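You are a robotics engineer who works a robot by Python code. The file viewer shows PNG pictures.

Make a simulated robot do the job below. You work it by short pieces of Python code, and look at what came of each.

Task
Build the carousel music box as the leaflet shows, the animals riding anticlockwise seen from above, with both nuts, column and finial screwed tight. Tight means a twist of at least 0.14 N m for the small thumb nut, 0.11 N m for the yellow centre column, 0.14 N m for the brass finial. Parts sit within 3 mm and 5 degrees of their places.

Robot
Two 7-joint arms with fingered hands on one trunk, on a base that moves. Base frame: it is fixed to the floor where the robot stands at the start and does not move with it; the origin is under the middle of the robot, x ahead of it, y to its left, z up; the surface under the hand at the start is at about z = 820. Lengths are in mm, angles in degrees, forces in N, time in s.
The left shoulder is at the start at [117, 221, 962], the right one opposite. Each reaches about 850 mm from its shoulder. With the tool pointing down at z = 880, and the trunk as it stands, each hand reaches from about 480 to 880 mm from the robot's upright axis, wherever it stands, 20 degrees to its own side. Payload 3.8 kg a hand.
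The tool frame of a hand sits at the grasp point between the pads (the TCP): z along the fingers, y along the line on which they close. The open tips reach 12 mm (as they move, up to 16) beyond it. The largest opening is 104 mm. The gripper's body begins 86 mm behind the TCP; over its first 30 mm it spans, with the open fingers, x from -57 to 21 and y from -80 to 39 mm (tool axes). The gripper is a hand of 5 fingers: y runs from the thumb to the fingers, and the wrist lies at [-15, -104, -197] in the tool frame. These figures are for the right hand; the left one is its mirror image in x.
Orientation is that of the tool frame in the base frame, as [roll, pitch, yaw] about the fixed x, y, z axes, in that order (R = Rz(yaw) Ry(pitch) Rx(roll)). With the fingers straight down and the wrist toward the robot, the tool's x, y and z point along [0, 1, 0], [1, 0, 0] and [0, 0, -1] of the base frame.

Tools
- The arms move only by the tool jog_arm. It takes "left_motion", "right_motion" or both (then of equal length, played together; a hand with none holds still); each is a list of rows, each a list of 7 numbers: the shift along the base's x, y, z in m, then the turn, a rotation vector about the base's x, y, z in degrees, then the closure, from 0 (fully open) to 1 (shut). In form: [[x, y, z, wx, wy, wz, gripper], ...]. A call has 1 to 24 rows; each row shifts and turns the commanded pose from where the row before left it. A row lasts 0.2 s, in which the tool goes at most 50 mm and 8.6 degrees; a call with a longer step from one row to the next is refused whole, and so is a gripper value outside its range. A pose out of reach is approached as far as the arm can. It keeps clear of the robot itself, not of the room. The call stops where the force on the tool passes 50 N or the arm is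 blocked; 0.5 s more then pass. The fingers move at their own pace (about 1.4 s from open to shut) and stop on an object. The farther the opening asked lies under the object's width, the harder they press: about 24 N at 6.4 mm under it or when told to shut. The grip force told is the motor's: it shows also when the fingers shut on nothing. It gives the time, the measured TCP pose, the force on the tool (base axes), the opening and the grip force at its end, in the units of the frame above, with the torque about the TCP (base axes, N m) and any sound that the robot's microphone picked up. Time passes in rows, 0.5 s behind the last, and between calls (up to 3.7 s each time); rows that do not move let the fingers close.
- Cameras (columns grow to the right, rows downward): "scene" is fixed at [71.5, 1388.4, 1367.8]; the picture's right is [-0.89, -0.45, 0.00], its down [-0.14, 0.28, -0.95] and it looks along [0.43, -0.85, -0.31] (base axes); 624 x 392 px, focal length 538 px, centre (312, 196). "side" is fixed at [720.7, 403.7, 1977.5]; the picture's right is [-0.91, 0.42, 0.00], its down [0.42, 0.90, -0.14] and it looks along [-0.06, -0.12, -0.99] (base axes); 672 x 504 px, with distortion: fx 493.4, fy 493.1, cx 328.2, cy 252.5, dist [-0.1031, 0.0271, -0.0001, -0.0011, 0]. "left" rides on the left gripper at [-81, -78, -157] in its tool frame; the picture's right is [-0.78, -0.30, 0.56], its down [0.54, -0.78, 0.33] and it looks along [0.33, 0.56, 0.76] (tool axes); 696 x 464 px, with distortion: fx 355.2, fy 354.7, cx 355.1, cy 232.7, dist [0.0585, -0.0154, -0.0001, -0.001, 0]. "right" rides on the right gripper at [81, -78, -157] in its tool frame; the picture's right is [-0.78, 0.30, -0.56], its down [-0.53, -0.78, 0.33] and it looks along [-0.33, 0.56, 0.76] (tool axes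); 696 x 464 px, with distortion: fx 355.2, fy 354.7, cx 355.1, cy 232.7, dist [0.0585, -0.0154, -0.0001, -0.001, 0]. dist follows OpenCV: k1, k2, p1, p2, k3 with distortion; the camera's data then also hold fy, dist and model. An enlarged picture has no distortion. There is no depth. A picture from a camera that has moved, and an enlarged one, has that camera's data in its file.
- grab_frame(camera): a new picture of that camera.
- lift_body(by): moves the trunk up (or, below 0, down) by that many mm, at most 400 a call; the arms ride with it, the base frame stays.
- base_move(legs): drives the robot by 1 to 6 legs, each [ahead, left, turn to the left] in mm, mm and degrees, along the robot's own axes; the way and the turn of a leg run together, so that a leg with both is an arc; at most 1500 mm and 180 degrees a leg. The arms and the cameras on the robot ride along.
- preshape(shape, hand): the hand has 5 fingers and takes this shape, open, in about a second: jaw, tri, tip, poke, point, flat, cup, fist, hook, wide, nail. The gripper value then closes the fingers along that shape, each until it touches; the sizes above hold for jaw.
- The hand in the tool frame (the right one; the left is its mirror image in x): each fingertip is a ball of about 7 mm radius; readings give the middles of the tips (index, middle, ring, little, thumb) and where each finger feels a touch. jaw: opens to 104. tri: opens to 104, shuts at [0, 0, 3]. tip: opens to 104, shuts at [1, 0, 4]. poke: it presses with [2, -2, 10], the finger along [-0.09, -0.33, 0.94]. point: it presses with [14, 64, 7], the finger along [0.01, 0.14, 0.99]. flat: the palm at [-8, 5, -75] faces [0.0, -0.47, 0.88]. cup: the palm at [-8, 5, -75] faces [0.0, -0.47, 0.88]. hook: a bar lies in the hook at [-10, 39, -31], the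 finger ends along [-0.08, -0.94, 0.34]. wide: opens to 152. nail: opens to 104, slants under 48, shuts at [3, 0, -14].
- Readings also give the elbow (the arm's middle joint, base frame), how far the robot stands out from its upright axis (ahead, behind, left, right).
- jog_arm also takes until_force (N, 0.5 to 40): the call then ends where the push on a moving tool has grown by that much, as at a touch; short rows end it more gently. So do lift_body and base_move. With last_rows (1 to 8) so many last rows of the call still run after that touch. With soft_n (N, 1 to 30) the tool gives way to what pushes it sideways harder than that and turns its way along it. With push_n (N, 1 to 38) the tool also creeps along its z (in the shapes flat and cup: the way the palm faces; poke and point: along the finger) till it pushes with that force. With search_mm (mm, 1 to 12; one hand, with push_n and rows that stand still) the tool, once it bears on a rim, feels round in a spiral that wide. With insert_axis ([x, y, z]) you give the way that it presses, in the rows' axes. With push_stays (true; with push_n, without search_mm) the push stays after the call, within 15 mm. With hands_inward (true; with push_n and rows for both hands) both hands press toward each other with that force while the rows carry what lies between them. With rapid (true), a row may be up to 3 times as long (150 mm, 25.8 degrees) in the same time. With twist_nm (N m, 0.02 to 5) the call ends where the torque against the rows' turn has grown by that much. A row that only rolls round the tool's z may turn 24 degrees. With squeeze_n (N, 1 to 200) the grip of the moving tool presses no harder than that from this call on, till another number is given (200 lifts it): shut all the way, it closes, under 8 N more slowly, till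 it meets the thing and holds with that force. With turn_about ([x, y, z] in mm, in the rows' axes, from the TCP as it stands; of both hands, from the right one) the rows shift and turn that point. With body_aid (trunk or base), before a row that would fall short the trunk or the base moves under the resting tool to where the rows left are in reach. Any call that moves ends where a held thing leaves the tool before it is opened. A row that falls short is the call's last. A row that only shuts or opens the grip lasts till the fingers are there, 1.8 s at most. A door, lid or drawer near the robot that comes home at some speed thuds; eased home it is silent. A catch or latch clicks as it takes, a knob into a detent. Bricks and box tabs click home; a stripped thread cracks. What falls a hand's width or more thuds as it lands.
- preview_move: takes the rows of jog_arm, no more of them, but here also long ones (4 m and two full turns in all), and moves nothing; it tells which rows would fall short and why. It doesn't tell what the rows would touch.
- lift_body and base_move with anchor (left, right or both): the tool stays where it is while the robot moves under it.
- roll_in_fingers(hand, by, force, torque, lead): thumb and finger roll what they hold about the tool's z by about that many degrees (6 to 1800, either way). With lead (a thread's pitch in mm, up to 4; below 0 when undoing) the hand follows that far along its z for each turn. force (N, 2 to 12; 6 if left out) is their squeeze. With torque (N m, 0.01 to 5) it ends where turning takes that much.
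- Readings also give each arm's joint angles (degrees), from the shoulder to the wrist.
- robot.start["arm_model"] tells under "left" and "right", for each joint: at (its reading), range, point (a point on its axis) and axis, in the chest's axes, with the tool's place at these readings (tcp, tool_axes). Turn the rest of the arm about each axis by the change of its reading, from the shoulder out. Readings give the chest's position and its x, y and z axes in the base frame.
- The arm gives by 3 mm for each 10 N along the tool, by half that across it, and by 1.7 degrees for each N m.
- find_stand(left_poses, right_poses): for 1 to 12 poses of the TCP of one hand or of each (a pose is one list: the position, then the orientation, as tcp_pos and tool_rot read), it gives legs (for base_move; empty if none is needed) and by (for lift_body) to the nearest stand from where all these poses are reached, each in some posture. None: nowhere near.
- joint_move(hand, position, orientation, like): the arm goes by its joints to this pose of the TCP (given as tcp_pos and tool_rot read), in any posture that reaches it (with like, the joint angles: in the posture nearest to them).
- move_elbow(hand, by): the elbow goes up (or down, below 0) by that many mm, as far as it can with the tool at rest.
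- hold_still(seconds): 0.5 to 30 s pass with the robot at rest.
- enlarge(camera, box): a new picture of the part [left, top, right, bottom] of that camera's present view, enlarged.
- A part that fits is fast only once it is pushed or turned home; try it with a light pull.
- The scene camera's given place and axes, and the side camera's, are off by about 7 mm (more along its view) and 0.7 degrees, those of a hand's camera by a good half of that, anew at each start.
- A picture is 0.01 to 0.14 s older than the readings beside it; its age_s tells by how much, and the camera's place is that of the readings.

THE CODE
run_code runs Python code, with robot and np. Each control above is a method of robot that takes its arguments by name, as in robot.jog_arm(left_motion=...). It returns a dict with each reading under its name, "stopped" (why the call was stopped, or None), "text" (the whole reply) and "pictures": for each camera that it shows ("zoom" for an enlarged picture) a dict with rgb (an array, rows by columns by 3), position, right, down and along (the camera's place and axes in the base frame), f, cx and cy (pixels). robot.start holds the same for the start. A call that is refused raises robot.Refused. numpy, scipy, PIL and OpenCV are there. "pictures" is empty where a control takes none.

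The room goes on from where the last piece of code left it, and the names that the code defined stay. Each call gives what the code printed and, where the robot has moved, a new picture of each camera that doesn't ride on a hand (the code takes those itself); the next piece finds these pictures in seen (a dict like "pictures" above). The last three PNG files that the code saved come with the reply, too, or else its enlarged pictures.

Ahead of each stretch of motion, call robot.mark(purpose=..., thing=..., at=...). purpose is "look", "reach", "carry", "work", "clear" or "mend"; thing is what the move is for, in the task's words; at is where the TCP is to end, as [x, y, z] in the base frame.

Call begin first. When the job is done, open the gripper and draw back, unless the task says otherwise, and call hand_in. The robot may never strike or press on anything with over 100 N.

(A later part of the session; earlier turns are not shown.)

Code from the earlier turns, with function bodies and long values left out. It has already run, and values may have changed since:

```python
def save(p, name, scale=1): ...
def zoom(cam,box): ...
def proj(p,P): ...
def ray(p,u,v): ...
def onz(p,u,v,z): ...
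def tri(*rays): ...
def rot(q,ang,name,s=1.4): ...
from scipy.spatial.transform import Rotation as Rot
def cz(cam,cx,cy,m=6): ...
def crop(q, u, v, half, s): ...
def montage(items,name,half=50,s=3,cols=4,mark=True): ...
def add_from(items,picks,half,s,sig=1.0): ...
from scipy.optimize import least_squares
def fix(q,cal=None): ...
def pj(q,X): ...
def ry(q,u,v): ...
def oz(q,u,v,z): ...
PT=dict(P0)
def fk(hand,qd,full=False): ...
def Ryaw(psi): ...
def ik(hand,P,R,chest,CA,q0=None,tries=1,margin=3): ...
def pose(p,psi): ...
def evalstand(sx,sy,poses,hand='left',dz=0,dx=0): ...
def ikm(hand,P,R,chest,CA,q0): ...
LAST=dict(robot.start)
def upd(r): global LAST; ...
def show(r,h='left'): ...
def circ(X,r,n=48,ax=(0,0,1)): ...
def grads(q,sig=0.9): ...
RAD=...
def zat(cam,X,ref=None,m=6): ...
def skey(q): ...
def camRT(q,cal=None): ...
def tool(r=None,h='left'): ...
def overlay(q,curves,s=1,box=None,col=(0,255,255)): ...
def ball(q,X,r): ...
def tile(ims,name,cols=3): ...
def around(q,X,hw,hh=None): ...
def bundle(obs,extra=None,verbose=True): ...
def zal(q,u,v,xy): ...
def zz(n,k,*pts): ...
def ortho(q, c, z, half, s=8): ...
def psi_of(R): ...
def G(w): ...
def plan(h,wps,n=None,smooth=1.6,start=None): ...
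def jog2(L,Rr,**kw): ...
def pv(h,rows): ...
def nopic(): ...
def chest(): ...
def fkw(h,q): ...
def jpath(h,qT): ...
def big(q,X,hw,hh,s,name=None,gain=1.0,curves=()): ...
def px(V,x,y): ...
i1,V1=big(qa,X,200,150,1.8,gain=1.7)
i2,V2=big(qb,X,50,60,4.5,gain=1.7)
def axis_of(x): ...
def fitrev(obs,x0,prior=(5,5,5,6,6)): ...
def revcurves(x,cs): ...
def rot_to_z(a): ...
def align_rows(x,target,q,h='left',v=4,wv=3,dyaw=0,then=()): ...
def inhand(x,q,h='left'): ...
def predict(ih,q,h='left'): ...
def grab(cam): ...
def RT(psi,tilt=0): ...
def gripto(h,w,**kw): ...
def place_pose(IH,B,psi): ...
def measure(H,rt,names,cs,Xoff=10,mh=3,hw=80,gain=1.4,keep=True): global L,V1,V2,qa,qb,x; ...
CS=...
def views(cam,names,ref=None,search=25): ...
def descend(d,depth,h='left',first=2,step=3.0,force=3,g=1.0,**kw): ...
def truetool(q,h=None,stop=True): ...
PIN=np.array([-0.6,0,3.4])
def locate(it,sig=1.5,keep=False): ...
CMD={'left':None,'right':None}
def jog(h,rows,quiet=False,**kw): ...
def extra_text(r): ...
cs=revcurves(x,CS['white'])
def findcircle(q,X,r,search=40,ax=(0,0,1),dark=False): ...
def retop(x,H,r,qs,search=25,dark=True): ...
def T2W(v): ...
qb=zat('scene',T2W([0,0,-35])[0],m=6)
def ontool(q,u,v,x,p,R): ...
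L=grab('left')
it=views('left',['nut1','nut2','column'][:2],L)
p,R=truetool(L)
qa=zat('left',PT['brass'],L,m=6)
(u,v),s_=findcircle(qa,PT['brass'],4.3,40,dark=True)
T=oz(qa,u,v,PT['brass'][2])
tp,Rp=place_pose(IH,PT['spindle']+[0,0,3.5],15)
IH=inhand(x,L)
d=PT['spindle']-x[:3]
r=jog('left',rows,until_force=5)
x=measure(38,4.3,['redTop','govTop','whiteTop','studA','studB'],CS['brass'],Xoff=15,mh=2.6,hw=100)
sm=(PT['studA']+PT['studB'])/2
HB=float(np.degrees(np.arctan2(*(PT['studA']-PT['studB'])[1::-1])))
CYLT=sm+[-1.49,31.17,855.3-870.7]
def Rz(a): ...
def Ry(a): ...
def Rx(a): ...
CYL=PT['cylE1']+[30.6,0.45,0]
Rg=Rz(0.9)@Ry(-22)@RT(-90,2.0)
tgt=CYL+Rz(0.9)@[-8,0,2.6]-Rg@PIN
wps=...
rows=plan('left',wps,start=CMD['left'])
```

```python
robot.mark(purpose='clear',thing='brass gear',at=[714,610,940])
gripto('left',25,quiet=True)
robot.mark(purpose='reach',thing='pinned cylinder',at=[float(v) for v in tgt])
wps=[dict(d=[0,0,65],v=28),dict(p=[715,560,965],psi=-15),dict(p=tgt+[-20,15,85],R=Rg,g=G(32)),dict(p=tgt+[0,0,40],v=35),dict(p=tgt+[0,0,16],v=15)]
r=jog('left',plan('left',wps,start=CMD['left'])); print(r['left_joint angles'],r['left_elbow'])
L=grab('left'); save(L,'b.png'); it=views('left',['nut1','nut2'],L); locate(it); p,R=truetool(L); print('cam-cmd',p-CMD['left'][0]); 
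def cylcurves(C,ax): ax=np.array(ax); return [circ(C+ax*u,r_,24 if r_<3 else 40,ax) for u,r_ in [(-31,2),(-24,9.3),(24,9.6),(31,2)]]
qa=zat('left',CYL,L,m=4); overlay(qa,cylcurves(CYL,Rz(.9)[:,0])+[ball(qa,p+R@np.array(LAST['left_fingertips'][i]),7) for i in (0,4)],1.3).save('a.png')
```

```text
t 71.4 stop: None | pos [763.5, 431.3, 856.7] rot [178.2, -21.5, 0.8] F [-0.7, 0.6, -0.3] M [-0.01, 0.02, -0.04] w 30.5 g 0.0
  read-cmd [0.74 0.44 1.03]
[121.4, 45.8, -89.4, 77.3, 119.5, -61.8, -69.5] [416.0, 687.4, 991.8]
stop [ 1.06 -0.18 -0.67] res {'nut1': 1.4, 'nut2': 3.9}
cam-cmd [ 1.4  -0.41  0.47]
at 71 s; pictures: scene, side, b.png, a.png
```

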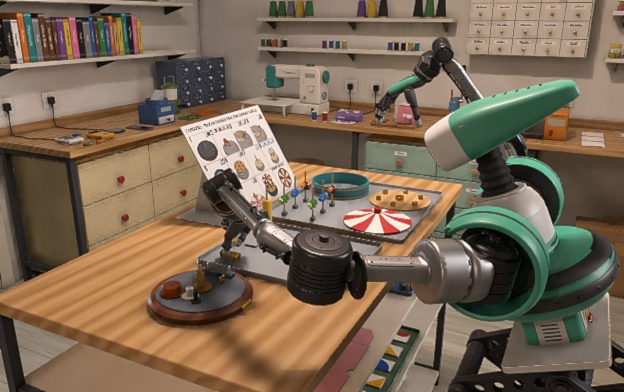

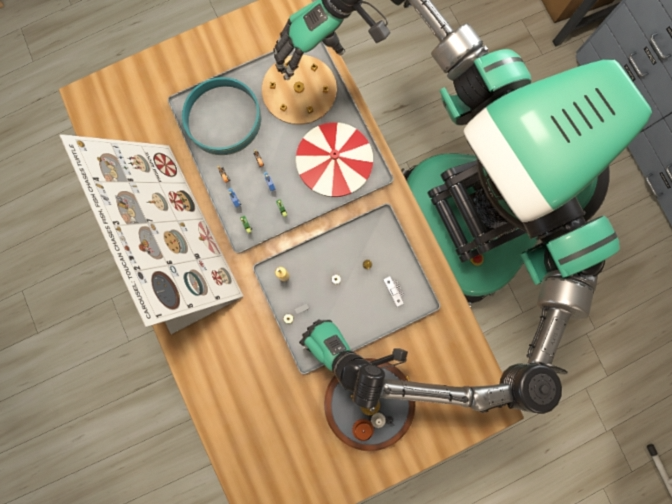

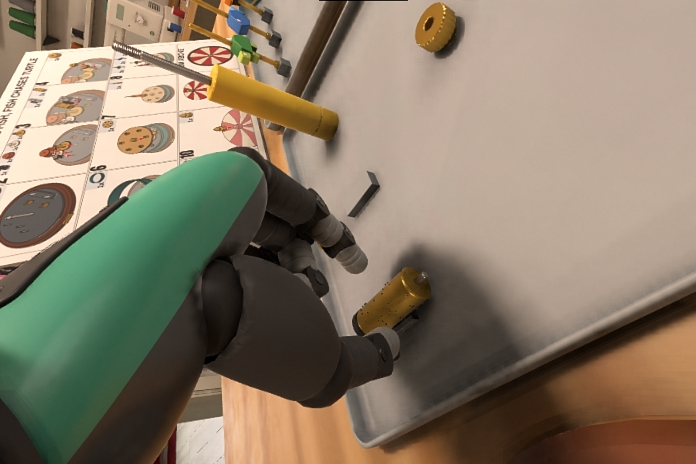

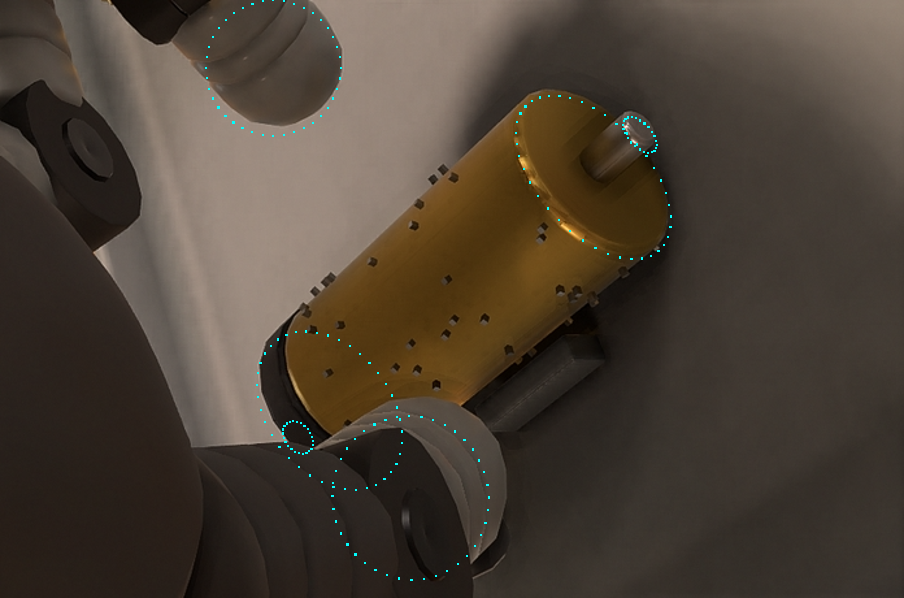

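```python
CMD['left']=(CMD['left'][0]+[0.8,0.2,0.7],CMD['left'][1])
r=jog('left',plan('left',[dict(p=tgt,v=9,g=G(28))],start=CMD['left'],smooth=1)+[[0,0,0,0,0,0,1.0]],squeeze_n=18); print(r['left_fingertips'])
L=grab('left'); it=views('left',['nut1'],L); locate(it); p,R=truetool(L); print('cam-cmd',p-CMD['left'][0]); 
qa=zat('left',CYL,L,m=4); qb=zat('scene',CYL); cs=cylcurves(CYL,Rz(.9)[:,0])
i1,V1=big(qa,CYL,230,170,1.4,gain=1.5,curves=cs); i2,V2=big(qb,CYL,90,65,3.5,gain=1.3,curves=cs); tile([i1,i2],'b.png')
```

```text
t 73.5 stop: None | pos [763.3, 429.7, 839.9] rot [178.1, -21.6, 0.9] F [1.1, 1.5, 1.6] M [0.03, -0.05, 0.01] w 14.7 g 17.7
  > left_touch: [[-2.4, 9.1, 3.3], -, -, -, [-0.5, -9.9, 4.5]]
  read-cmd [ 0.54 -1.16  0.23]
[[-2.7, 13.1, 4.7], [9.4, -3.4, -49.0], [24.6, -7.4, -57.8], [35.1, -7.8, -63.8], [-0.6, -15.5, 2.7]]
Traceback (most recent call last):
  File "code53", line 4, in <module>
    L=grab('left'); it=views('left',['nut1'],L); locate(it); p,R=truetool(L); print('cam-cmd',p-CMD['left'][0]);
                                                 ~~~~~~^^^^
  File "code43", line 4, in locate
    q0=it[0][1]; k=skey(q0); it=list(it)
       ~~^^^
IndexError: list index out of range
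at 73 s; pictures: scene, side
```

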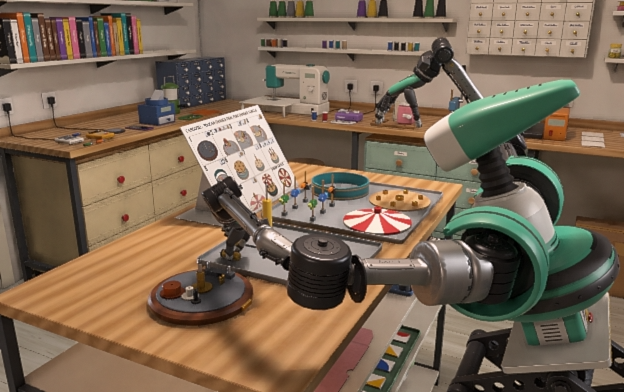

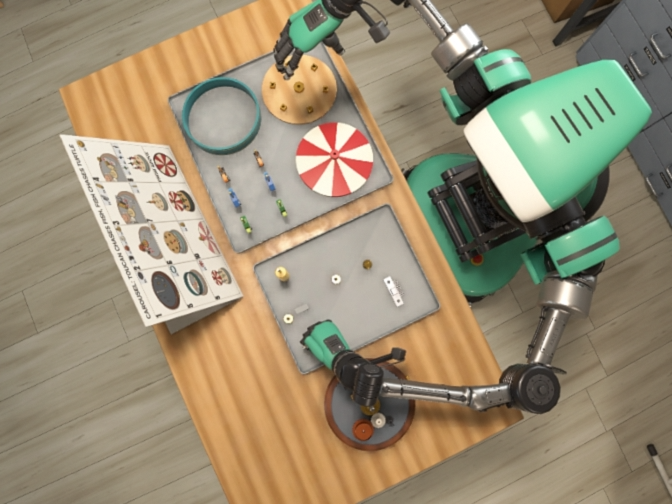

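```python
robot.mark(purpose='carry',thing='pinned cylinder',at=[709,575,862])
Rp=Rz(HB-0.9)@CMD['left'][1]; tp=CYLT+[0,0,19]+Rz(HB-0.9)@(CMD['left'][0]-CYL)
r=jog('left',plan('left',[dict(d=[0,0,30],v=15),dict(p=[tp[0]+5,480,905],v=35),dict(p=tp+[0,-25,20],R=Rp,v=30),dict(p=tp+[0,0,12],v=18),dict(p=tp,v=10)],start=CMD['left'])); print(r['left_fingertips'])
L=grab('left'); save(L,'a.png'); it=views('left',['studA','studB','spindle','redTop'],L); locate(it); p,R=truetool(L); print('cam-cmd',p-CMD['left'][0]); 
C=CYLT+[0,0,19]; qa=zat('left',C,L,m=4); qb=zat('scene',C); cs=cylcurves(C,Rz(HB)[:,0])
i1,V1=big(qa,C,230,170,1.4,gain=1.5,curves=cs); i2,V2=big(qb,C,100,72,3.3,gain=1.3,curves=cs); tile([i1,i2],'b.png')
```

```text
t 76.0 stop: None | pos [708.6, 573.1, 882.6] rot [178.4, -21.8, 2.8] F [0.5, -0.2, -1.0] M [-0.02, 0.0, 0.02] w 11.9 g 18.2
  > left_touch: [[-4.6, 8.9, 3.8], -, -, -, [-2.4, -10.5, 3.8]]
  read-cmd [-0.78 -1.9   1.89]
[[-3.2, 12.5, 3.7], [8.4, -1.0, -57.4], [24.8, -5.5, -64.7], [37.3, -5.4, -71.4], [-3.1, -13.7, 3.6]]
stop [ 1.65 -0.66 -0.01] res {'studA': 3.8, 'studB': 1.3, 'spindle': 4.7}
cam-cmd [ 1.21 -0.71 -0.06]
at 76 s; pictures: scene, side, a.png, b.png
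```

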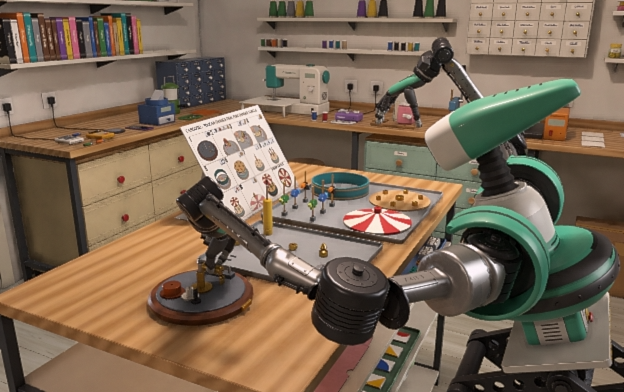

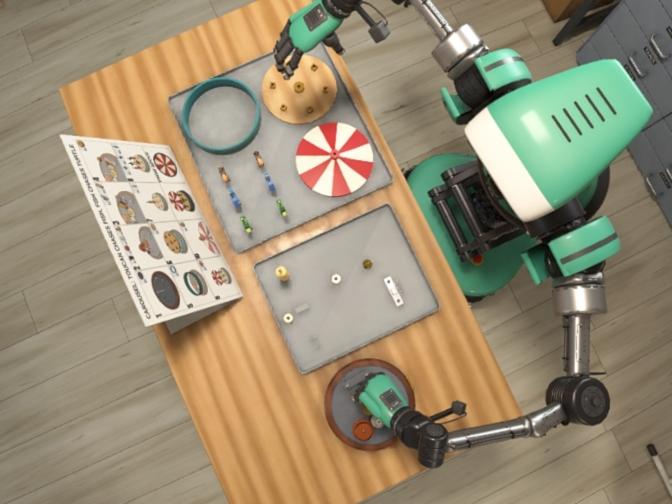

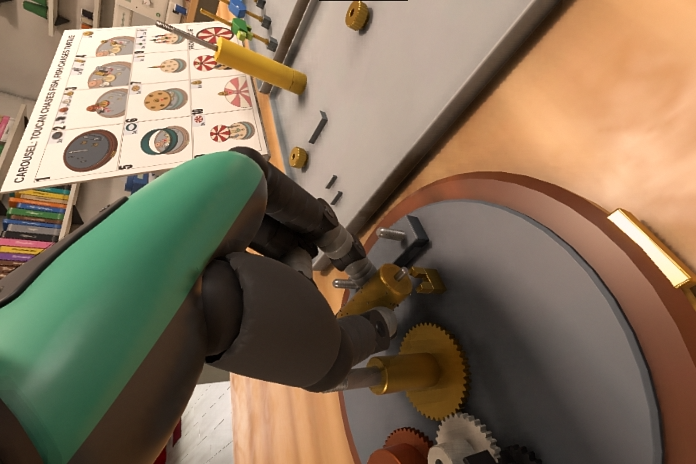

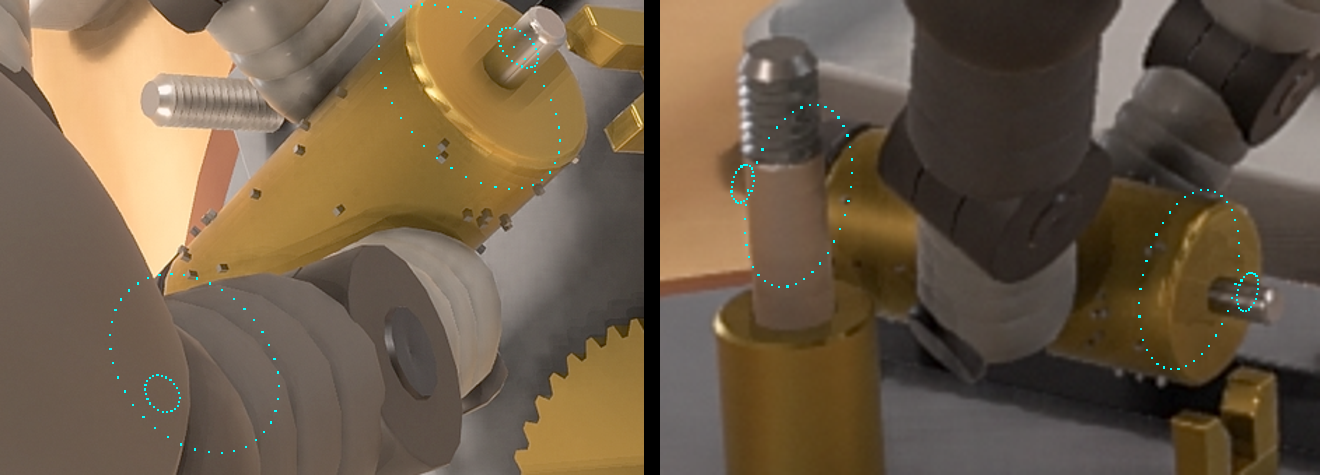

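```python
qa=zat('left',C+[-12,0,0],L,m=4); qs=zat('side',C)
i1,V1=big(qa,C+[-12,0,0],220,200,1.5,gain=1.5); i2,V2=big(qb,C,100,72,4,gain=1.4); i3,V3=big(qs,C,110,100,3,gain=1.3)
i1.save('a.png'); i2.save('b.png'); i3.save('c.png')
```

```text
at 76 s; pictures: a.png, b.png, c.png
```

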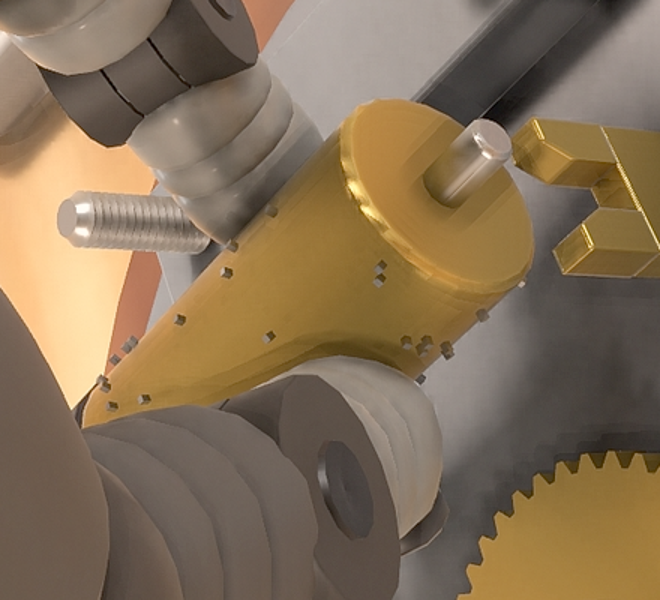

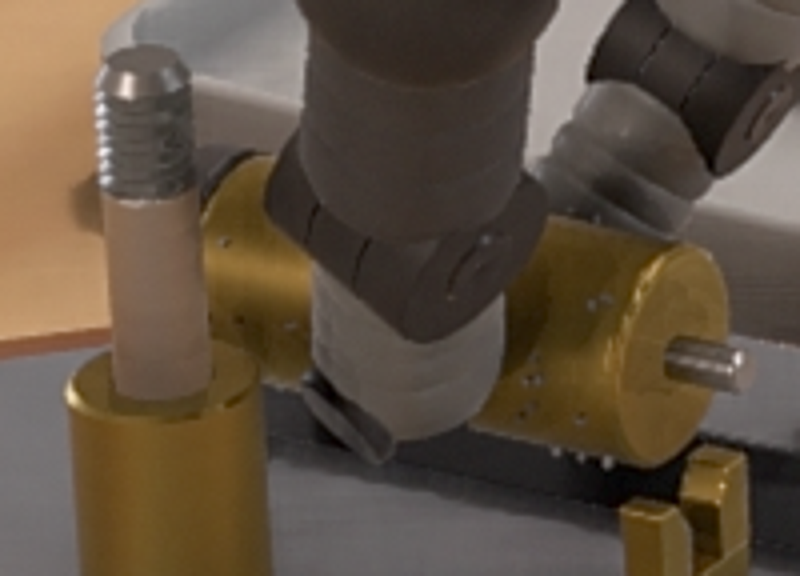

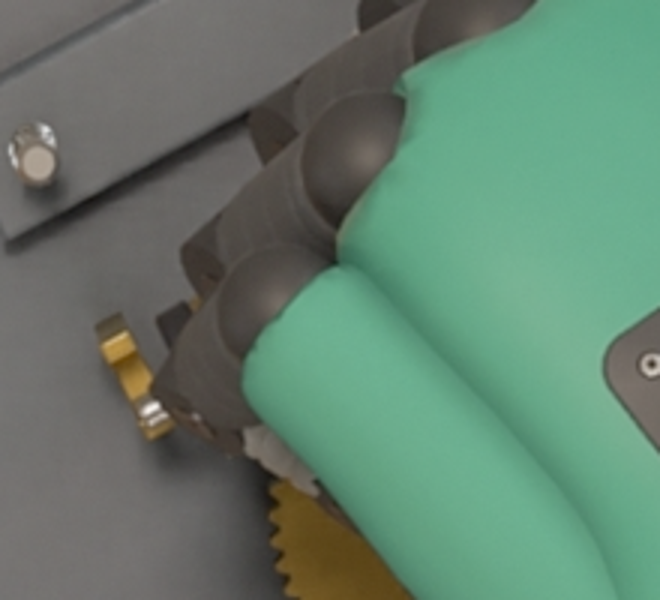

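```python
def fitaxis(obs,C0,hd0,prior=(5,5,5,6,6)):
    rays=[ry(*o[1]) for o in obs]; x0=np.r_[C0,hd0,0]
    def f(x):
        B=x[:3]; a=Rz(x[3])@Ry(-x[4])@[1,0,0]; r=[]
        for o,(c,d) in zip(obs,rays):
            sig=0.1 if o[1][0]['cam'] in('left','right') else 0.18
            if o[0]=='pt': r+=list(np.cross(B+a*o[2]-c,d)/sig)
            else: n=np.cross(a,d); n/=np.linalg.norm(n); r.append((abs((c-B)@n)-o[2])/sig/1.5)
        return np.concatenate([r,(x-x0)/prior])
    s=least_squares(f,x0,loss='soft_l1',jac='3-point'); print('centre',s.x[:3],'heading, rise',s.x[3:],'+-',np.sqrt(np.diag(np.linalg.inv(s.jac.T@s.jac))),'max',np.abs(s.fun[:-5]).max().round(1)); return s.x
ob=[('pt',px(V1,493,140),-31),('pt',px(V2,743,370),-31),('pt',px(V3,138,419),31)]
ob+=[('sil',px(V1,*p_),9.1) for p_ in [(305,169),(200,278),(150,330),(505,300),(440,357)]]+[('sil',px(V2,*p_),9.1) for p_ in [(570,220),(620,231),(262,156),(480,430),(540,446),(272,383)]]
xc=fitaxis(ob,C,HB); print(xc[:3]-CYLT,HB)
# bearing check: prong tops of the near bearing
print(oz(*px(V1,523,144),862.0),oz(*px(V1,570,250),862.0), CYLT+Rz(HB)@[-27.2,-5.2,6.2], CYLT+Rz(HB)@[-27.2,5.2,6.2]); nopic()
```

```text
centre [715.19 575.79 874.2 ] heading, rise [4.75 1.14] +- [0.17 0.12 0.17 0.25 0.38] max 2.3
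[-2.91  0.4  18.46] 3.304842163701385
[691.38 568.18 862.  ] [690.85 578.53 862.  ] [691.24 568.63 861.94] [690.64 579.01 861.94]
at 76 s; pictures: n.png
```

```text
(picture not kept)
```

```python
p,R=truetool(L); dR=Rz(HB)@Ry(xc[4])@Rz(-xc[3]); Ct=CYLT+[0,-0.2,0]
p2=Ct+[0,0,17]+dR@(p-xc[:3]); CIH=(R.T@(xc[:3]-p),R.T@Rz(xc[3])@Ry(-xc[4])@[1,0,0])
rows=plan('left',[dict(p=p2,R=dR@R,v=3),dict(t=1),dict(d=[0,0,-9],v=3)],start=(p,R),smooth=0.8)
r=jog('left',rows,until_force=4)
def cylcheck():
    global L,qa,qb,V1,V2,V3,C
    L=grab('left'); it=views('left',['studA','studB','spindle'],L); locate(it); p,R=truetool(L); C=p+R@CIH[0]; ax=R@CIH[1]; print('pred',C-CYLT,ax)
    qa=zat('left',C+[-12,0,0],L,m=4); qb=zat('scene',C); cs=cylcurves(C,ax)
    i1,V1=big(qa,C+[-12,0,0],220,170,1.4,gain=1.5,curves=cs); i2,V2=big(qb,C,100,72,3.3,gain=1.3,curves=cs); tile([i1,i2],'b.png')
cylcheck()
```

```text
t 77.6 stop: None | pos [712.1, 573.7, 872.5] rot [178.3, -20.6, 1.4] F [-0.9, -0.7, -0.8] M [-0.01, 0.01, 0.0] w 11.9 g 18.3
  > left_touch: [[-4.3, 9.3, 4.1], -, -, -, [-3.1, -9.8, 3.6]]
  read-cmd [-0.28 -0.83  2.16]
stop [ 1.1  -0.98  0.05] res {'studA': 1.3, 'studB': 0.1, 'spindle': 0.9}
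pred [0.44 0.04 9.53] [ 1.    0.06 -0.  ]
at 78 s; pictures: scene, side, b.png
```

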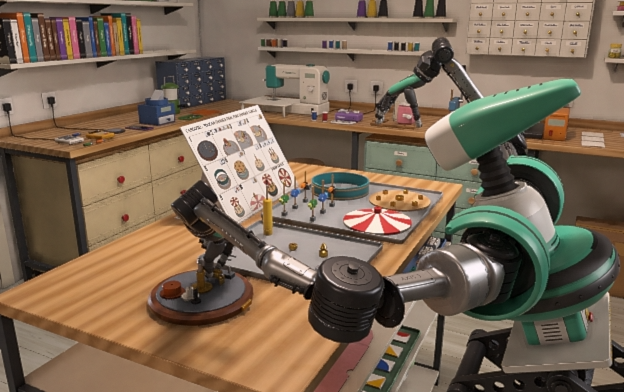

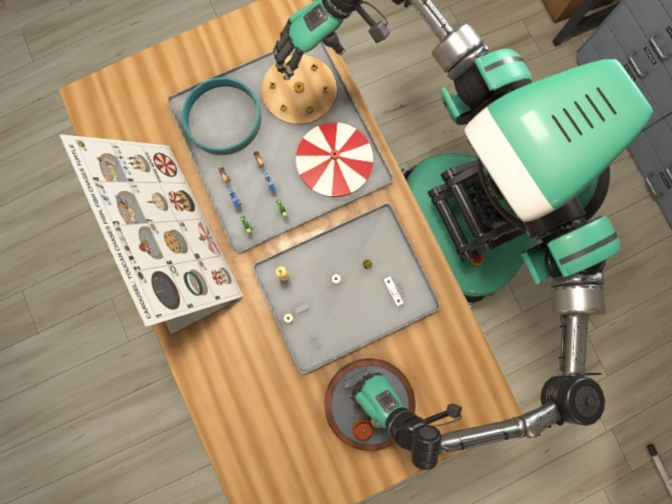

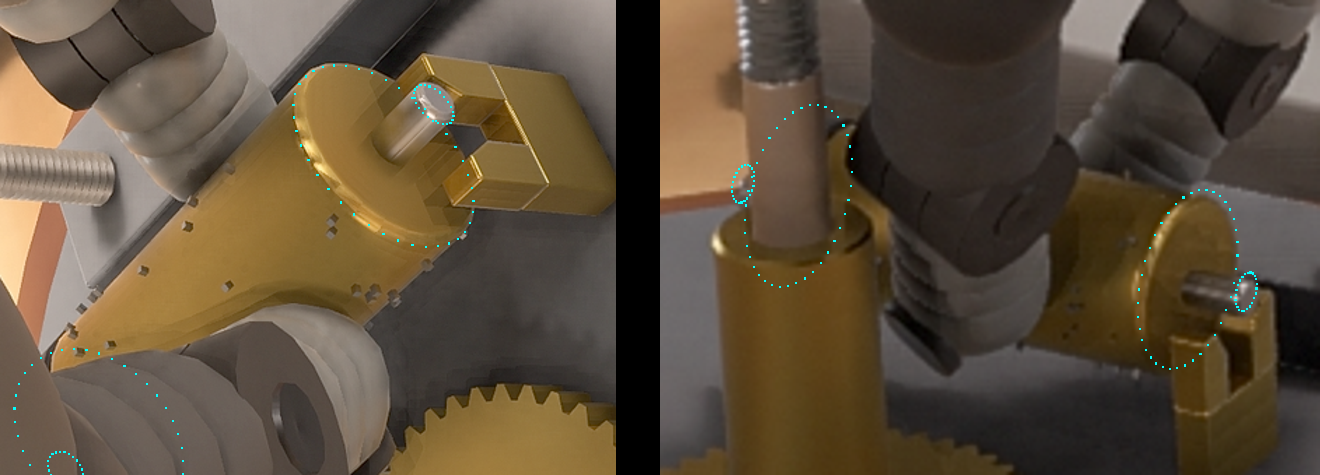

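```python
r=jog('left',[[-0.0003,-0.0001,-0.0015,0,0,0,1]]+[[0,0,-0.0022,0,0,0,1]]*3,until_force=4)
cylcheck()
```

```text
t 78.8 stop: None | pos [711.6, 573.7, 863.8] rot [178.3, -20.6, 1.4] F [-0.4, -0.1, 4.5] M [0.0, 0.04, 0.0] w 11.9 g 18.2
  > left_touch: [[-4.3, 9.3, 4.1], -, -, -, [-2.9, -9.4, 4.1]]
  read-cmd [-0.48 -0.73  1.56]
drop studA 28
stop [ 0.6   0.22 -0.71] res {'studB': 0.6, 'spindle': 0.4}
pred [-0.74  0.16  1.3 ] [ 1.    0.06 -0.  ]
at 79 s; pictures: scene, side, b.png
```

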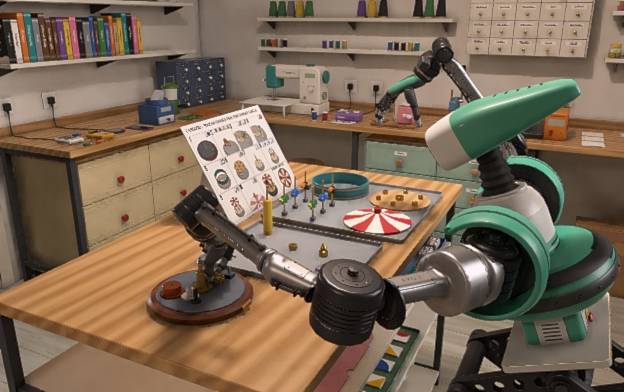

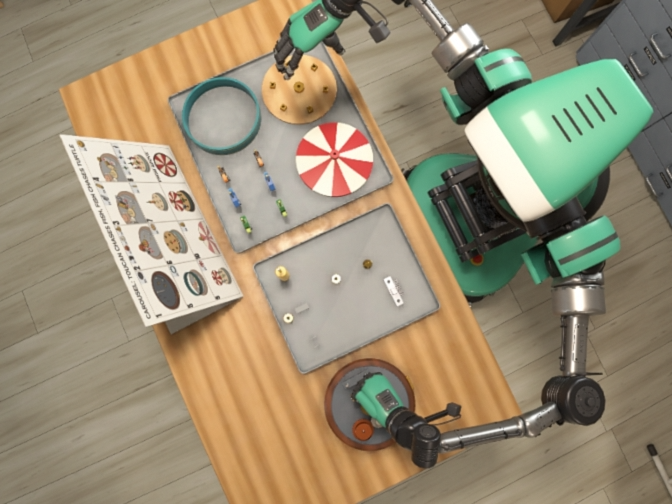

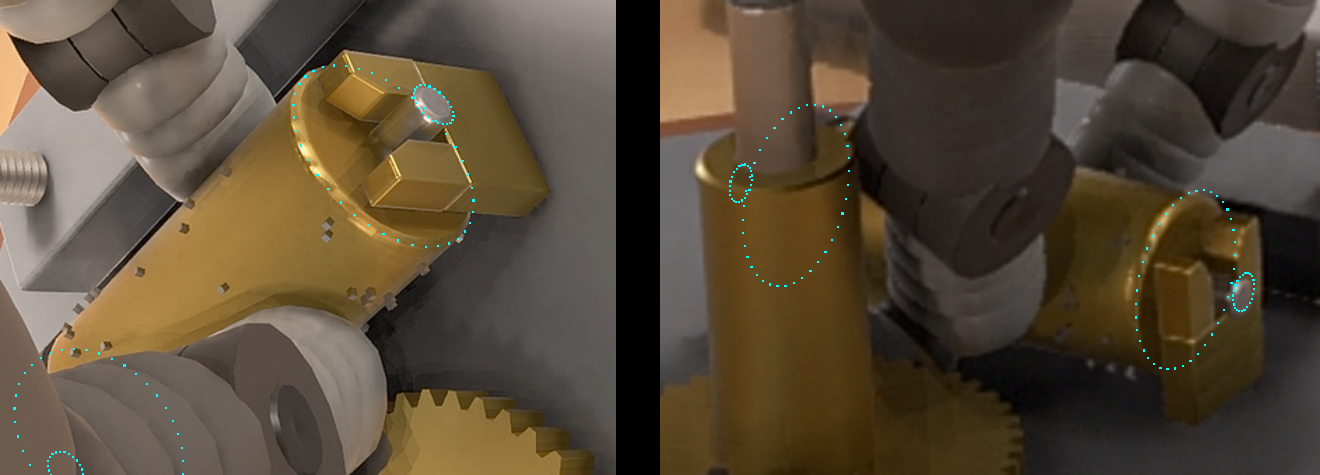

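```python
robot.mark(purpose='clear',thing='pinned cylinder',at=[700,570,930])
r=jog('left',[[0,0,0.0008,0,0,0,G(20)],[0,0,0.001,0,0,0,G(22)],[0,0,0.002,0,0,0,G(22)],[0,0,0.005,0,0,0,G(22)]],quiet=True); show(r)
robot.mark(purpose='reach',thing='comb',at=[556,400,840])
d_=PT['combH2']-PT['combH1']; HC=float(np.degrees(np.arctan2(d_[1],d_[0]))); CB=(PT['combH1']+PT['combH2'])/2; print(HC,CB)
Rg=RT(HC-90,2.0); tgt=CB+[0,0,6.9]-Rg@PIN
wps=[dict(d=[-4,0,25],v=18),dict(d=[-25,-25,50]),dict(p=[600,450,920],psi=-20,g=G(24)),dict(p=tgt+[0,0,45],R=Rg),dict(p=tgt+[0,0,14],v=16)]
rows=plan('left',wps,start=CMD['left']); print(len(rows)); t_=robot.preview_move(left_motion=rows)['text']; print(t_)
if t_.startswith('every row'):
    r=jog('left',rows); print(r['left_joint angles'])
    L=grab('left'); it=views('left',['combH1','combH2','nut1','nut2'],L); locate(it); p,R=truetool(L); print('cam-cmd',p-CMD['left'][0]); save(L,'a.png')
save(zat('side',CYLT),'b.png')
```

```text
t 80.7 stop: None | pos [711.2, 572.0, 871.4] rot [178.1, -20.7, 1.7] F [-4.0, -2.3, 0.9] M [0.03, -0.07, 0.12] w 24.4 g 0.0
91.77836549933255 [556.05 399.95 829.3 ]
18
every row is in reach
left fingertips at the last pose, as now bent (base frame): [[573.0, 397.0, 851.0], [551.0, 409.0, 912.0], [547.0, 425.0, 919.0], [547.0, 437.0, 925.0], [536.0, 396.0, 850.0]]
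t 84.8 stop: None | pos [556.2, 398.3, 854.0] rot [177.9, 0.1, 91.4] F [-1.2, 0.0, -0.9] M [0.01, -0.02, -0.01] w 21.2 g 0.0
  read-cmd [ 0.29 -2.25  0.4 ]
[139.6, 57.0, -98.0, 137.3, 72.2, -83.6, 83.2]
stop [0.98 0.38 1.39] res {'combH1': 1.1, 'combH2': 1.8, 'nut1': 1.4, 'nut2': 0.3}
cam-cmd [ 0.86 -1.06  0.28]
at 85 s; pictures: scene, side, a.png, b.png
```

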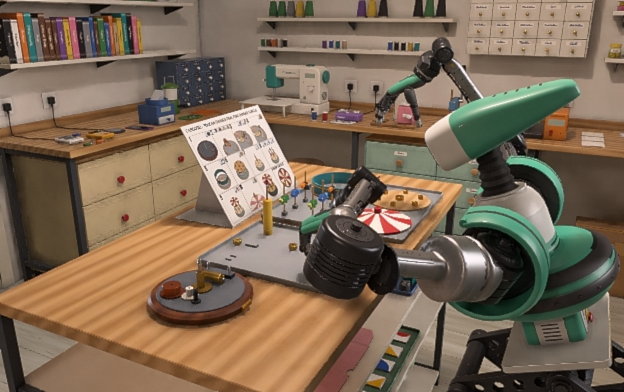

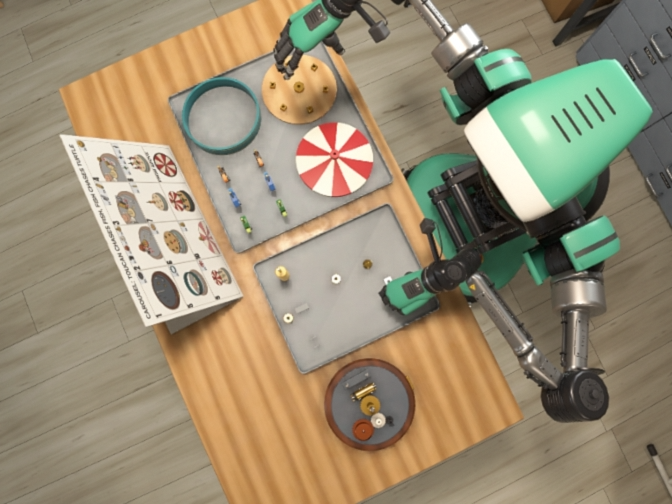

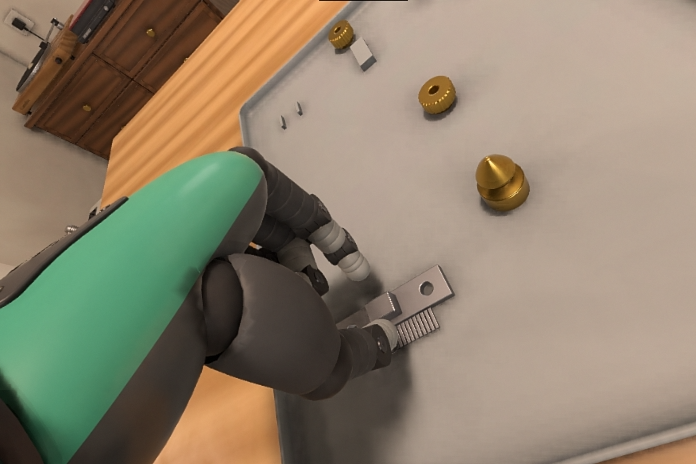

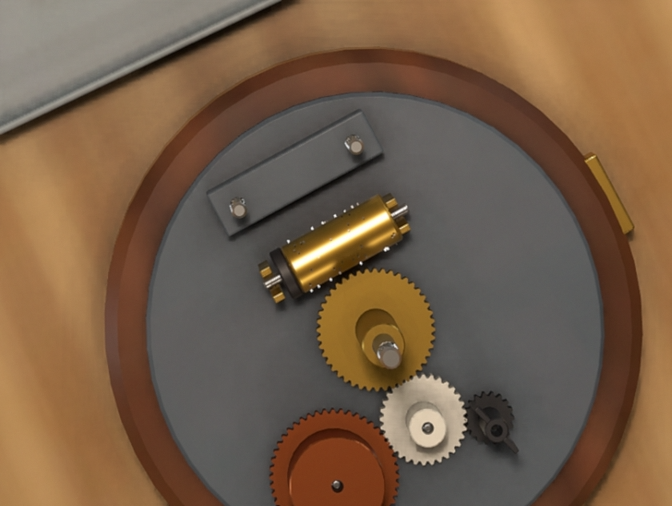

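```python
def basecheck(names=('studA','studB','spindle')):
    for k,q,u,v in views('side',names,search=8): print(k,(oz(q,u,v,PT[k][2])-PT[k])[:2],end='; ')
    print()
basecheck()
r=jog('left',plan('left',[dict(p=tgt+[0,0,5],R=Rg,v=7),dict(p=tgt,v=5)],start=(p,R),smooth=1),quiet=True); show(r)
L=grab('left'); it=views('left',['combH1','nut1','nut2'],L); locate(it); p,R=truetool(L); print('true-tgt',p-tgt, r['left_fingertips'])
qa=zat('left',CB+[0,0,6],L,m=4); overlay(qa,[ball(qa,p+R@np.array(LAST['left_fingertips'][i]),7) for i in (0,4)],1).save('a.png')
```

```text
studA [-0.05  0.02]; studB [-0.08  0.1 ]; spindle [0.   0.38]; 
t 85.8 stop: None | pos [553.7, 398.9, 840.4] rot [178.0, 0.2, 91.7] F [0.4, -0.3, -0.5] M [-0.01, -0.03, 0.01] w 21.2 g 0.0
stop [1.08 0.05 0.2 ] res {'combH1': 1.1, 'nut1': 1.9}
true-tgt [-0.6   0.88  1.23] [[0.3, 18.8, 3.6], [8.3, -3.3, -46.3], [25.2, -7.5, -55.3], [36.3, -8.0, -61.8], [-0.8, -19.8, 3.0]]
at 86 s; pictures: scene, side, a.png
```

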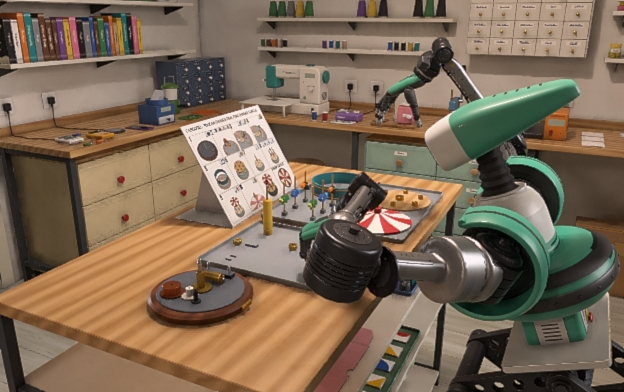

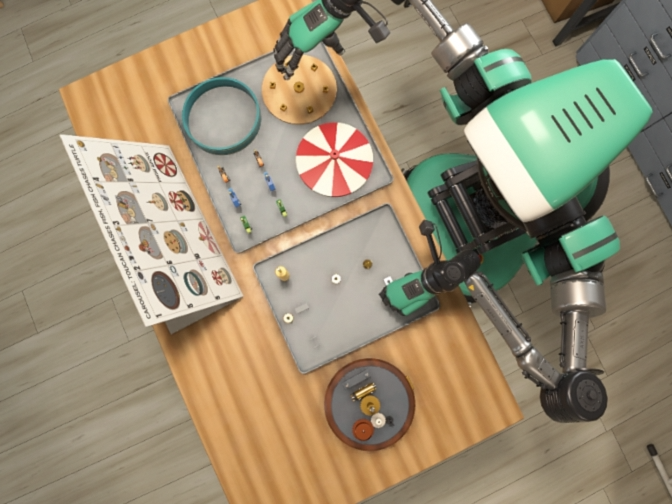

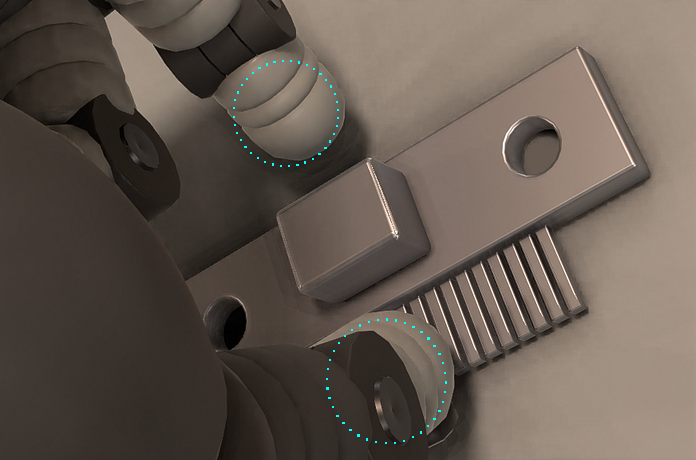

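```python
PIN=np.array([-1.3,0.3,3.4])
r=jog('left',[[0.0004,-0.0002,-0.0014,0,0,0,G(20)],[0,0,0,0,0,0,1.0]],squeeze_n=14); print(r['left_fingertips'])
L=grab('left'); it=views('left',['nut1','finial'][:1],L); locate(it); p,R=truetool(L); print('true-tgt',p-tgt,'cam-cmd',p-CMD['left'][0])
qa=zat('left',CB+[0,0,3],L,m=4)
def combcurves(C,R_):
    pl=lambda pts:np.concatenate([np.linspace(a,b,12) for a,b in zip(pts,pts[1:]+pts[:1])])
    loc=[pl([(-36,-8.75,0),(36,-8.75,0),(36,8.75,0),(-36,8.75,0)]),pl([(-8,-6,8.6),(8,-6,8.6),(8,6,8.6),(-8,6,8.6)]),circ([25.1,0,0],3.9,20),circ([-25.1,0,0],3.9,20),np.linspace((-20,20,-3),(20,20,-3),12)]
    return [C+l@R_.T for l in loc]
overlay(qa,combcurves(CB,Rz(HC)),1).save('a.png')
```

```text
t 87.1 stop: None | pos [555.2, 400.4, 838.9] rot [178.0, 0.2, 91.7] F [0.6, 0.2, 1.7] M [-0.01, 0.04, 0.02] w 8.9 g 9.5
  > left_touch: [[-0.7, 5.7, 3.5], -, -, -, [-1.1, -7.5, 4.6]]
  read-cmd [-0.25 -1.01  0.98]
[[-1.3, 10.4, 4.2], [7.9, -3.4, -50.8], [25.0, -6.5, -59.9], [35.7, -7.8, -65.0], [-0.1, -12.2, 2.8]]
stop [-0.02  1.24 -0.06] res {'nut1': 0.3}
true-tgt [-0.28  1.23 -0.47] cam-cmd [0.18 0.37 1.21]
at 87 s; pictures: scene, side, a.png
```

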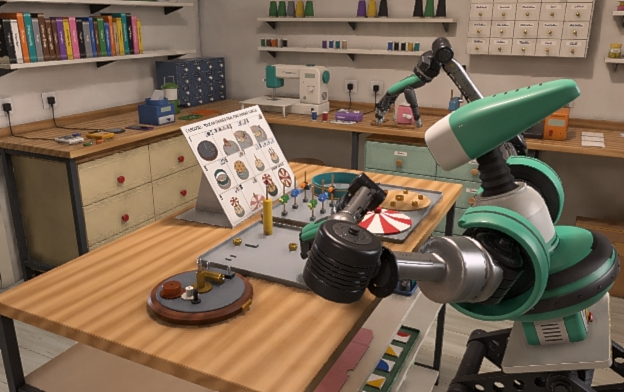

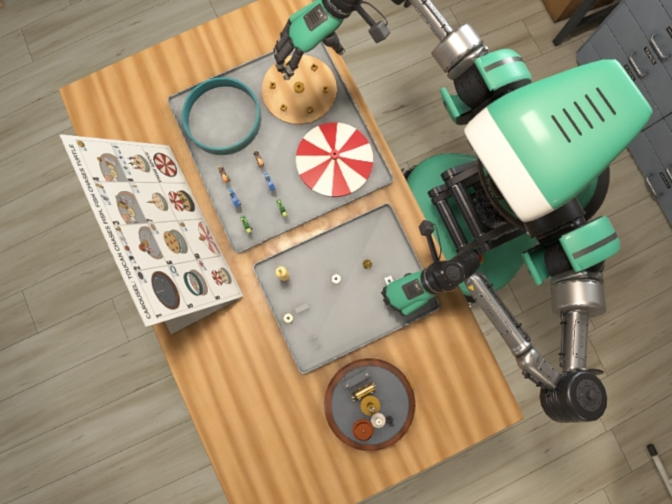

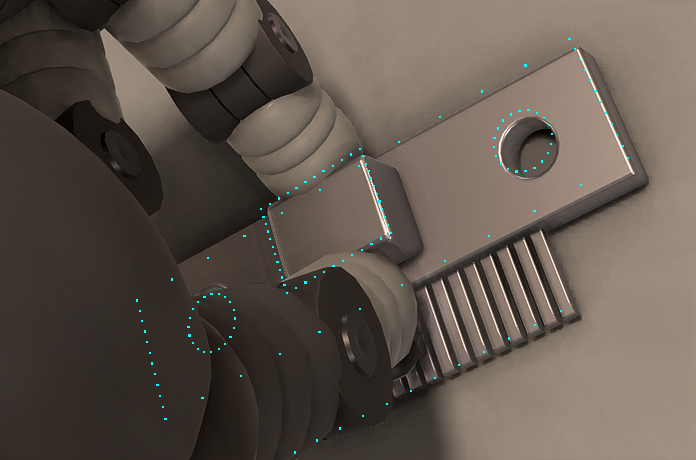

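```python
robot.mark(purpose='carry',thing='comb',at=[720,544,870])
Cc=CB+[-1.0,0,0]; dR=Rz(HB-HC); SM=(PT['studA']+PT['studB'])/2
KIH=(R.T@(Cc-p),R.T@Rz(HC))
tp=SM+[0,0,8]+dR@(p-Cc); Rp=dR@R
r=jog('left',plan('left',[dict(d=[0,0,25],v=12),dict(d=[20,20,45],v=30),dict(p=tp+[-10,-22,40],R=Rp),dict(p=tp+[0,0,15],v=20),dict(p=tp,v=10)],start=(p,R))); print(r['left_fingertips'])
L=grab('left'); save(L,'a.png'); it=views('left',['spindle','redTop','whiteTop','nut1','nut2'],L); locate(it); p,R=truetool(L); print('true-tp',p-tp,'cam-cmd',p-CMD['left'][0])
C=p+R@KIH[0]; RC=R@KIH[1]; cs=combcurves(C,RC)
qa=zat('left',C+[-8,0,0],L,m=3); qb=zat('scene',C); qs=zat('side',C)
i1,V1=big(qa,C+[-8,0,0],230,170,1.4,gain=1.4,curves=cs); i2,V2=big(qb,C,120,87,2.7,gain=1.3,curves=cs); tile([i1,i2],'b.png'); i3,V3=big(qs,C,120,90,3,gain=1.2,curves=cs); i3.save('c.png')
```

```text
t 91.5 stop: None | pos [719.7, 541.9, 887.7] rot [178.1, 0.0, 3.4] F [0.2, 0.5, -0.5] M [-0.02, 0.0, 0.01] w 8.6 g 13.8
  > left_touch: [[-0.9, 6.2, 4.1], -, -, -, [0.3, -5.5, 3.1]]
  read-cmd [-1.54 -1.41 -0.06]
[[-1.3, 10.4, 4.2], [8.3, -2.8, -57.8], [25.6, -3.6, -65.2], [36.6, -6.3, -70.8], [-0.1, -11.0, 3.8]]
stop [0.89 0.46 0.22] res {'nut1': 0.7, 'nut2': 1.4}
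true-tp [ 0.19  0.15 -1.19] cam-cmd [0.37 0.52 0.02]
at 92 s; pictures: scene, side, a.png, b.png, c.png
```

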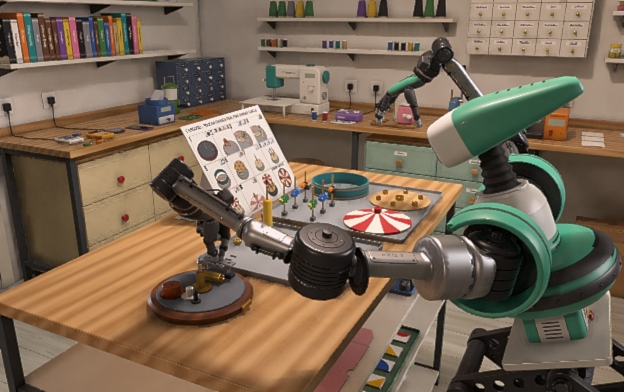

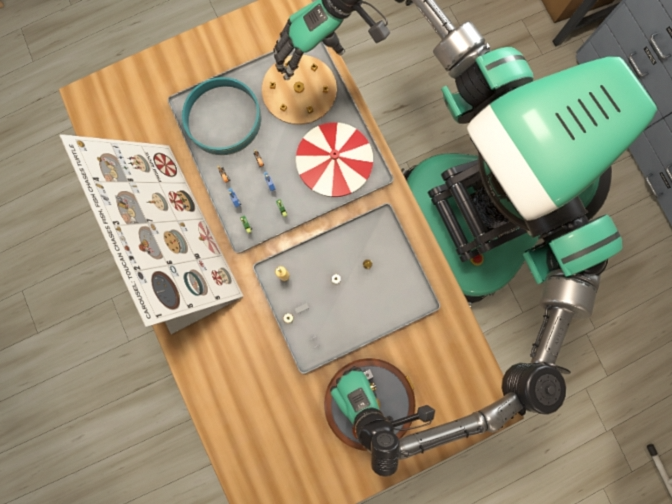

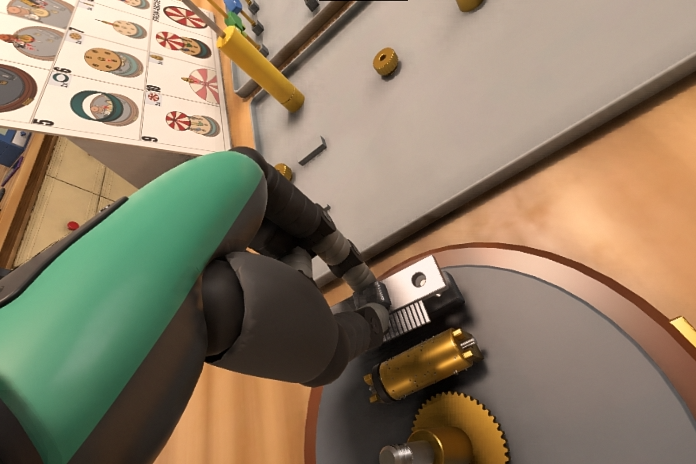

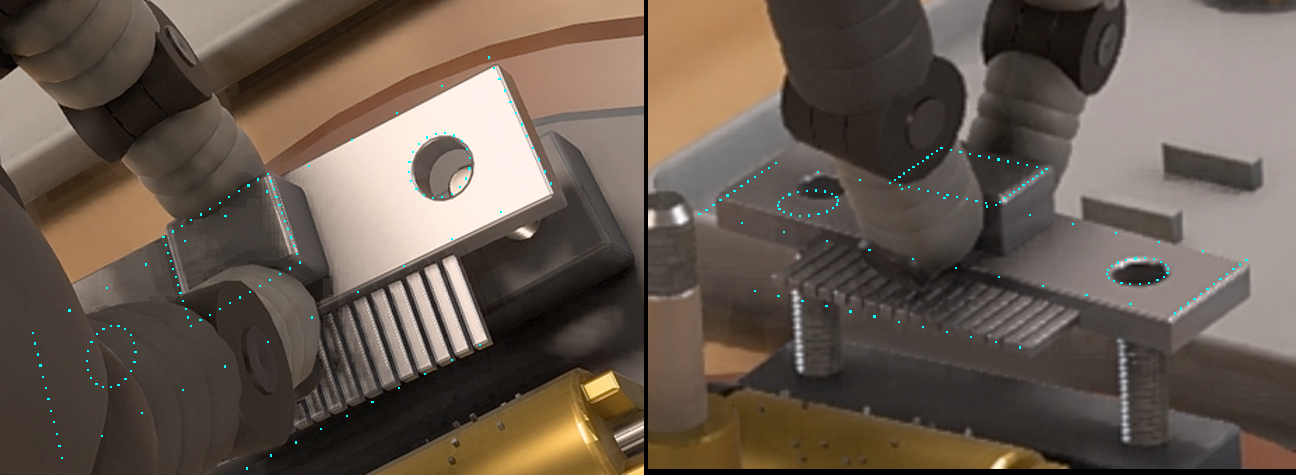

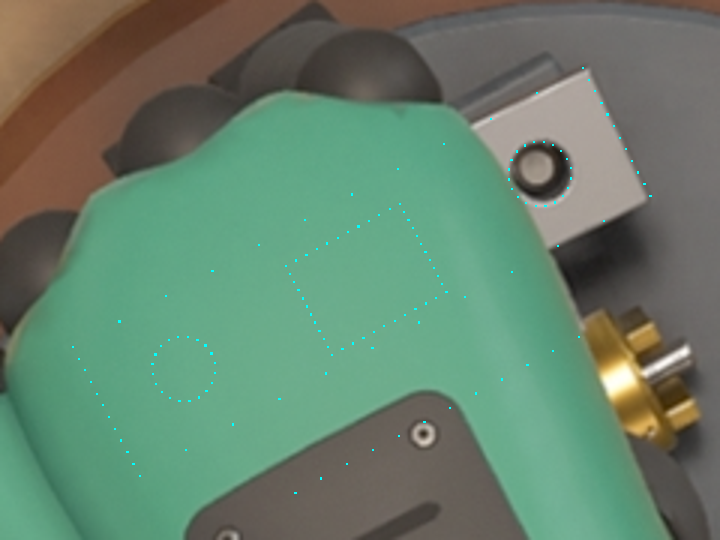

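```python
def fitpose(obs,C0,R0_,prior=(5,5,5,6,6,6)):
    rays=[ry(*o[0]) for o in obs]
    def f(x):
        R_=Rot.from_rotvec(np.radians(x[3:])).as_matrix()@R0_; r=[]
        for o,(c,d) in zip(obs,rays):
            sig=(0.12 if o[0][0]['cam'] in('left','right') else 0.2)*(o[2] if len(o)>2 else 1); r+=list(np.cross(C0+x[:3]+R_@np.array(o[1],float)-c,d)/sig)
        return np.concatenate([r,x/prior])
    s=least_squares(f,np.zeros(6),loss='soft_l1',jac='3-point'); R_=Rot.from_rotvec(np.radians(s.x[3:])).as_matrix()@R0_
    print('centre',C0+s.x[:3],'euler',Rot.from_matrix(R_).as_euler('xyz',degrees=True),'+-',np.sqrt(np.diag(np.linalg.inv(s.jac.T@s.jac))),'res',np.linalg.norm(s.fun[:-6].reshape(-1,3),axis=1).round(1)); return C0+s.x[:3],R_
ob=[(px(V1,443,168),(-25.1,0,0)),(px(V2,491,273),(-25.1,0,0)),(px(V3,540,172),(-25.1,0,0)),(px(V2,173,187),(25.1,0,0)),
(px(V1,499,66),(-36,-8.6,0),2),(px(V3,588,70),(-36,-8.6,0),2),(px(V2,601,263),(-36,-8.6,0),2),(px(V1,552,192),(-36,8.6,0),2),(px(V3,647,198),(-36,8.6,0),2),(px(V2,525,320),(-36,8.6,0),2),(px(V2,70,198),(36,8.6,0),2),
(px(V1,270,172),(-8,-6,8.8),3),(px(V2,405,167),(-8,-6,8.8),3),(px(V2,354,205),(-8,6,8.8),3),(px(V1,489,340),(-20,20,-2.7),4),(px(V2,386,345),(-20,20,-2.7),4),(px(V2,136,272),(20,20,-2.7),4)]
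C,RC=fitpose(ob,C,RC); print(C-SM,HB); cs=combcurves(C,RC)
tile([big(qa,C+[-8,0,0],230,170,1.2,gain=1.4,curves=cs)[0],big(qb,C,120,87,2.3,gain=1.3,curves=cs)[0]],'b.png')
```

```text
centre [719.7  543.02 878.35] euler [-2.82 -1.87  0.41] +- [0.1  0.2  0.18 1.42 0.34 0.34] res [2.4 1.  1.  0.5 2.6 0.8 0.7 0.9 0.8 1.  1.6 1.8 0.5 0.7 3.9 3.  3.9]
[ 0.12 -1.2   7.21] 3.304842163701385
at 92 s; pictures: b.png
```

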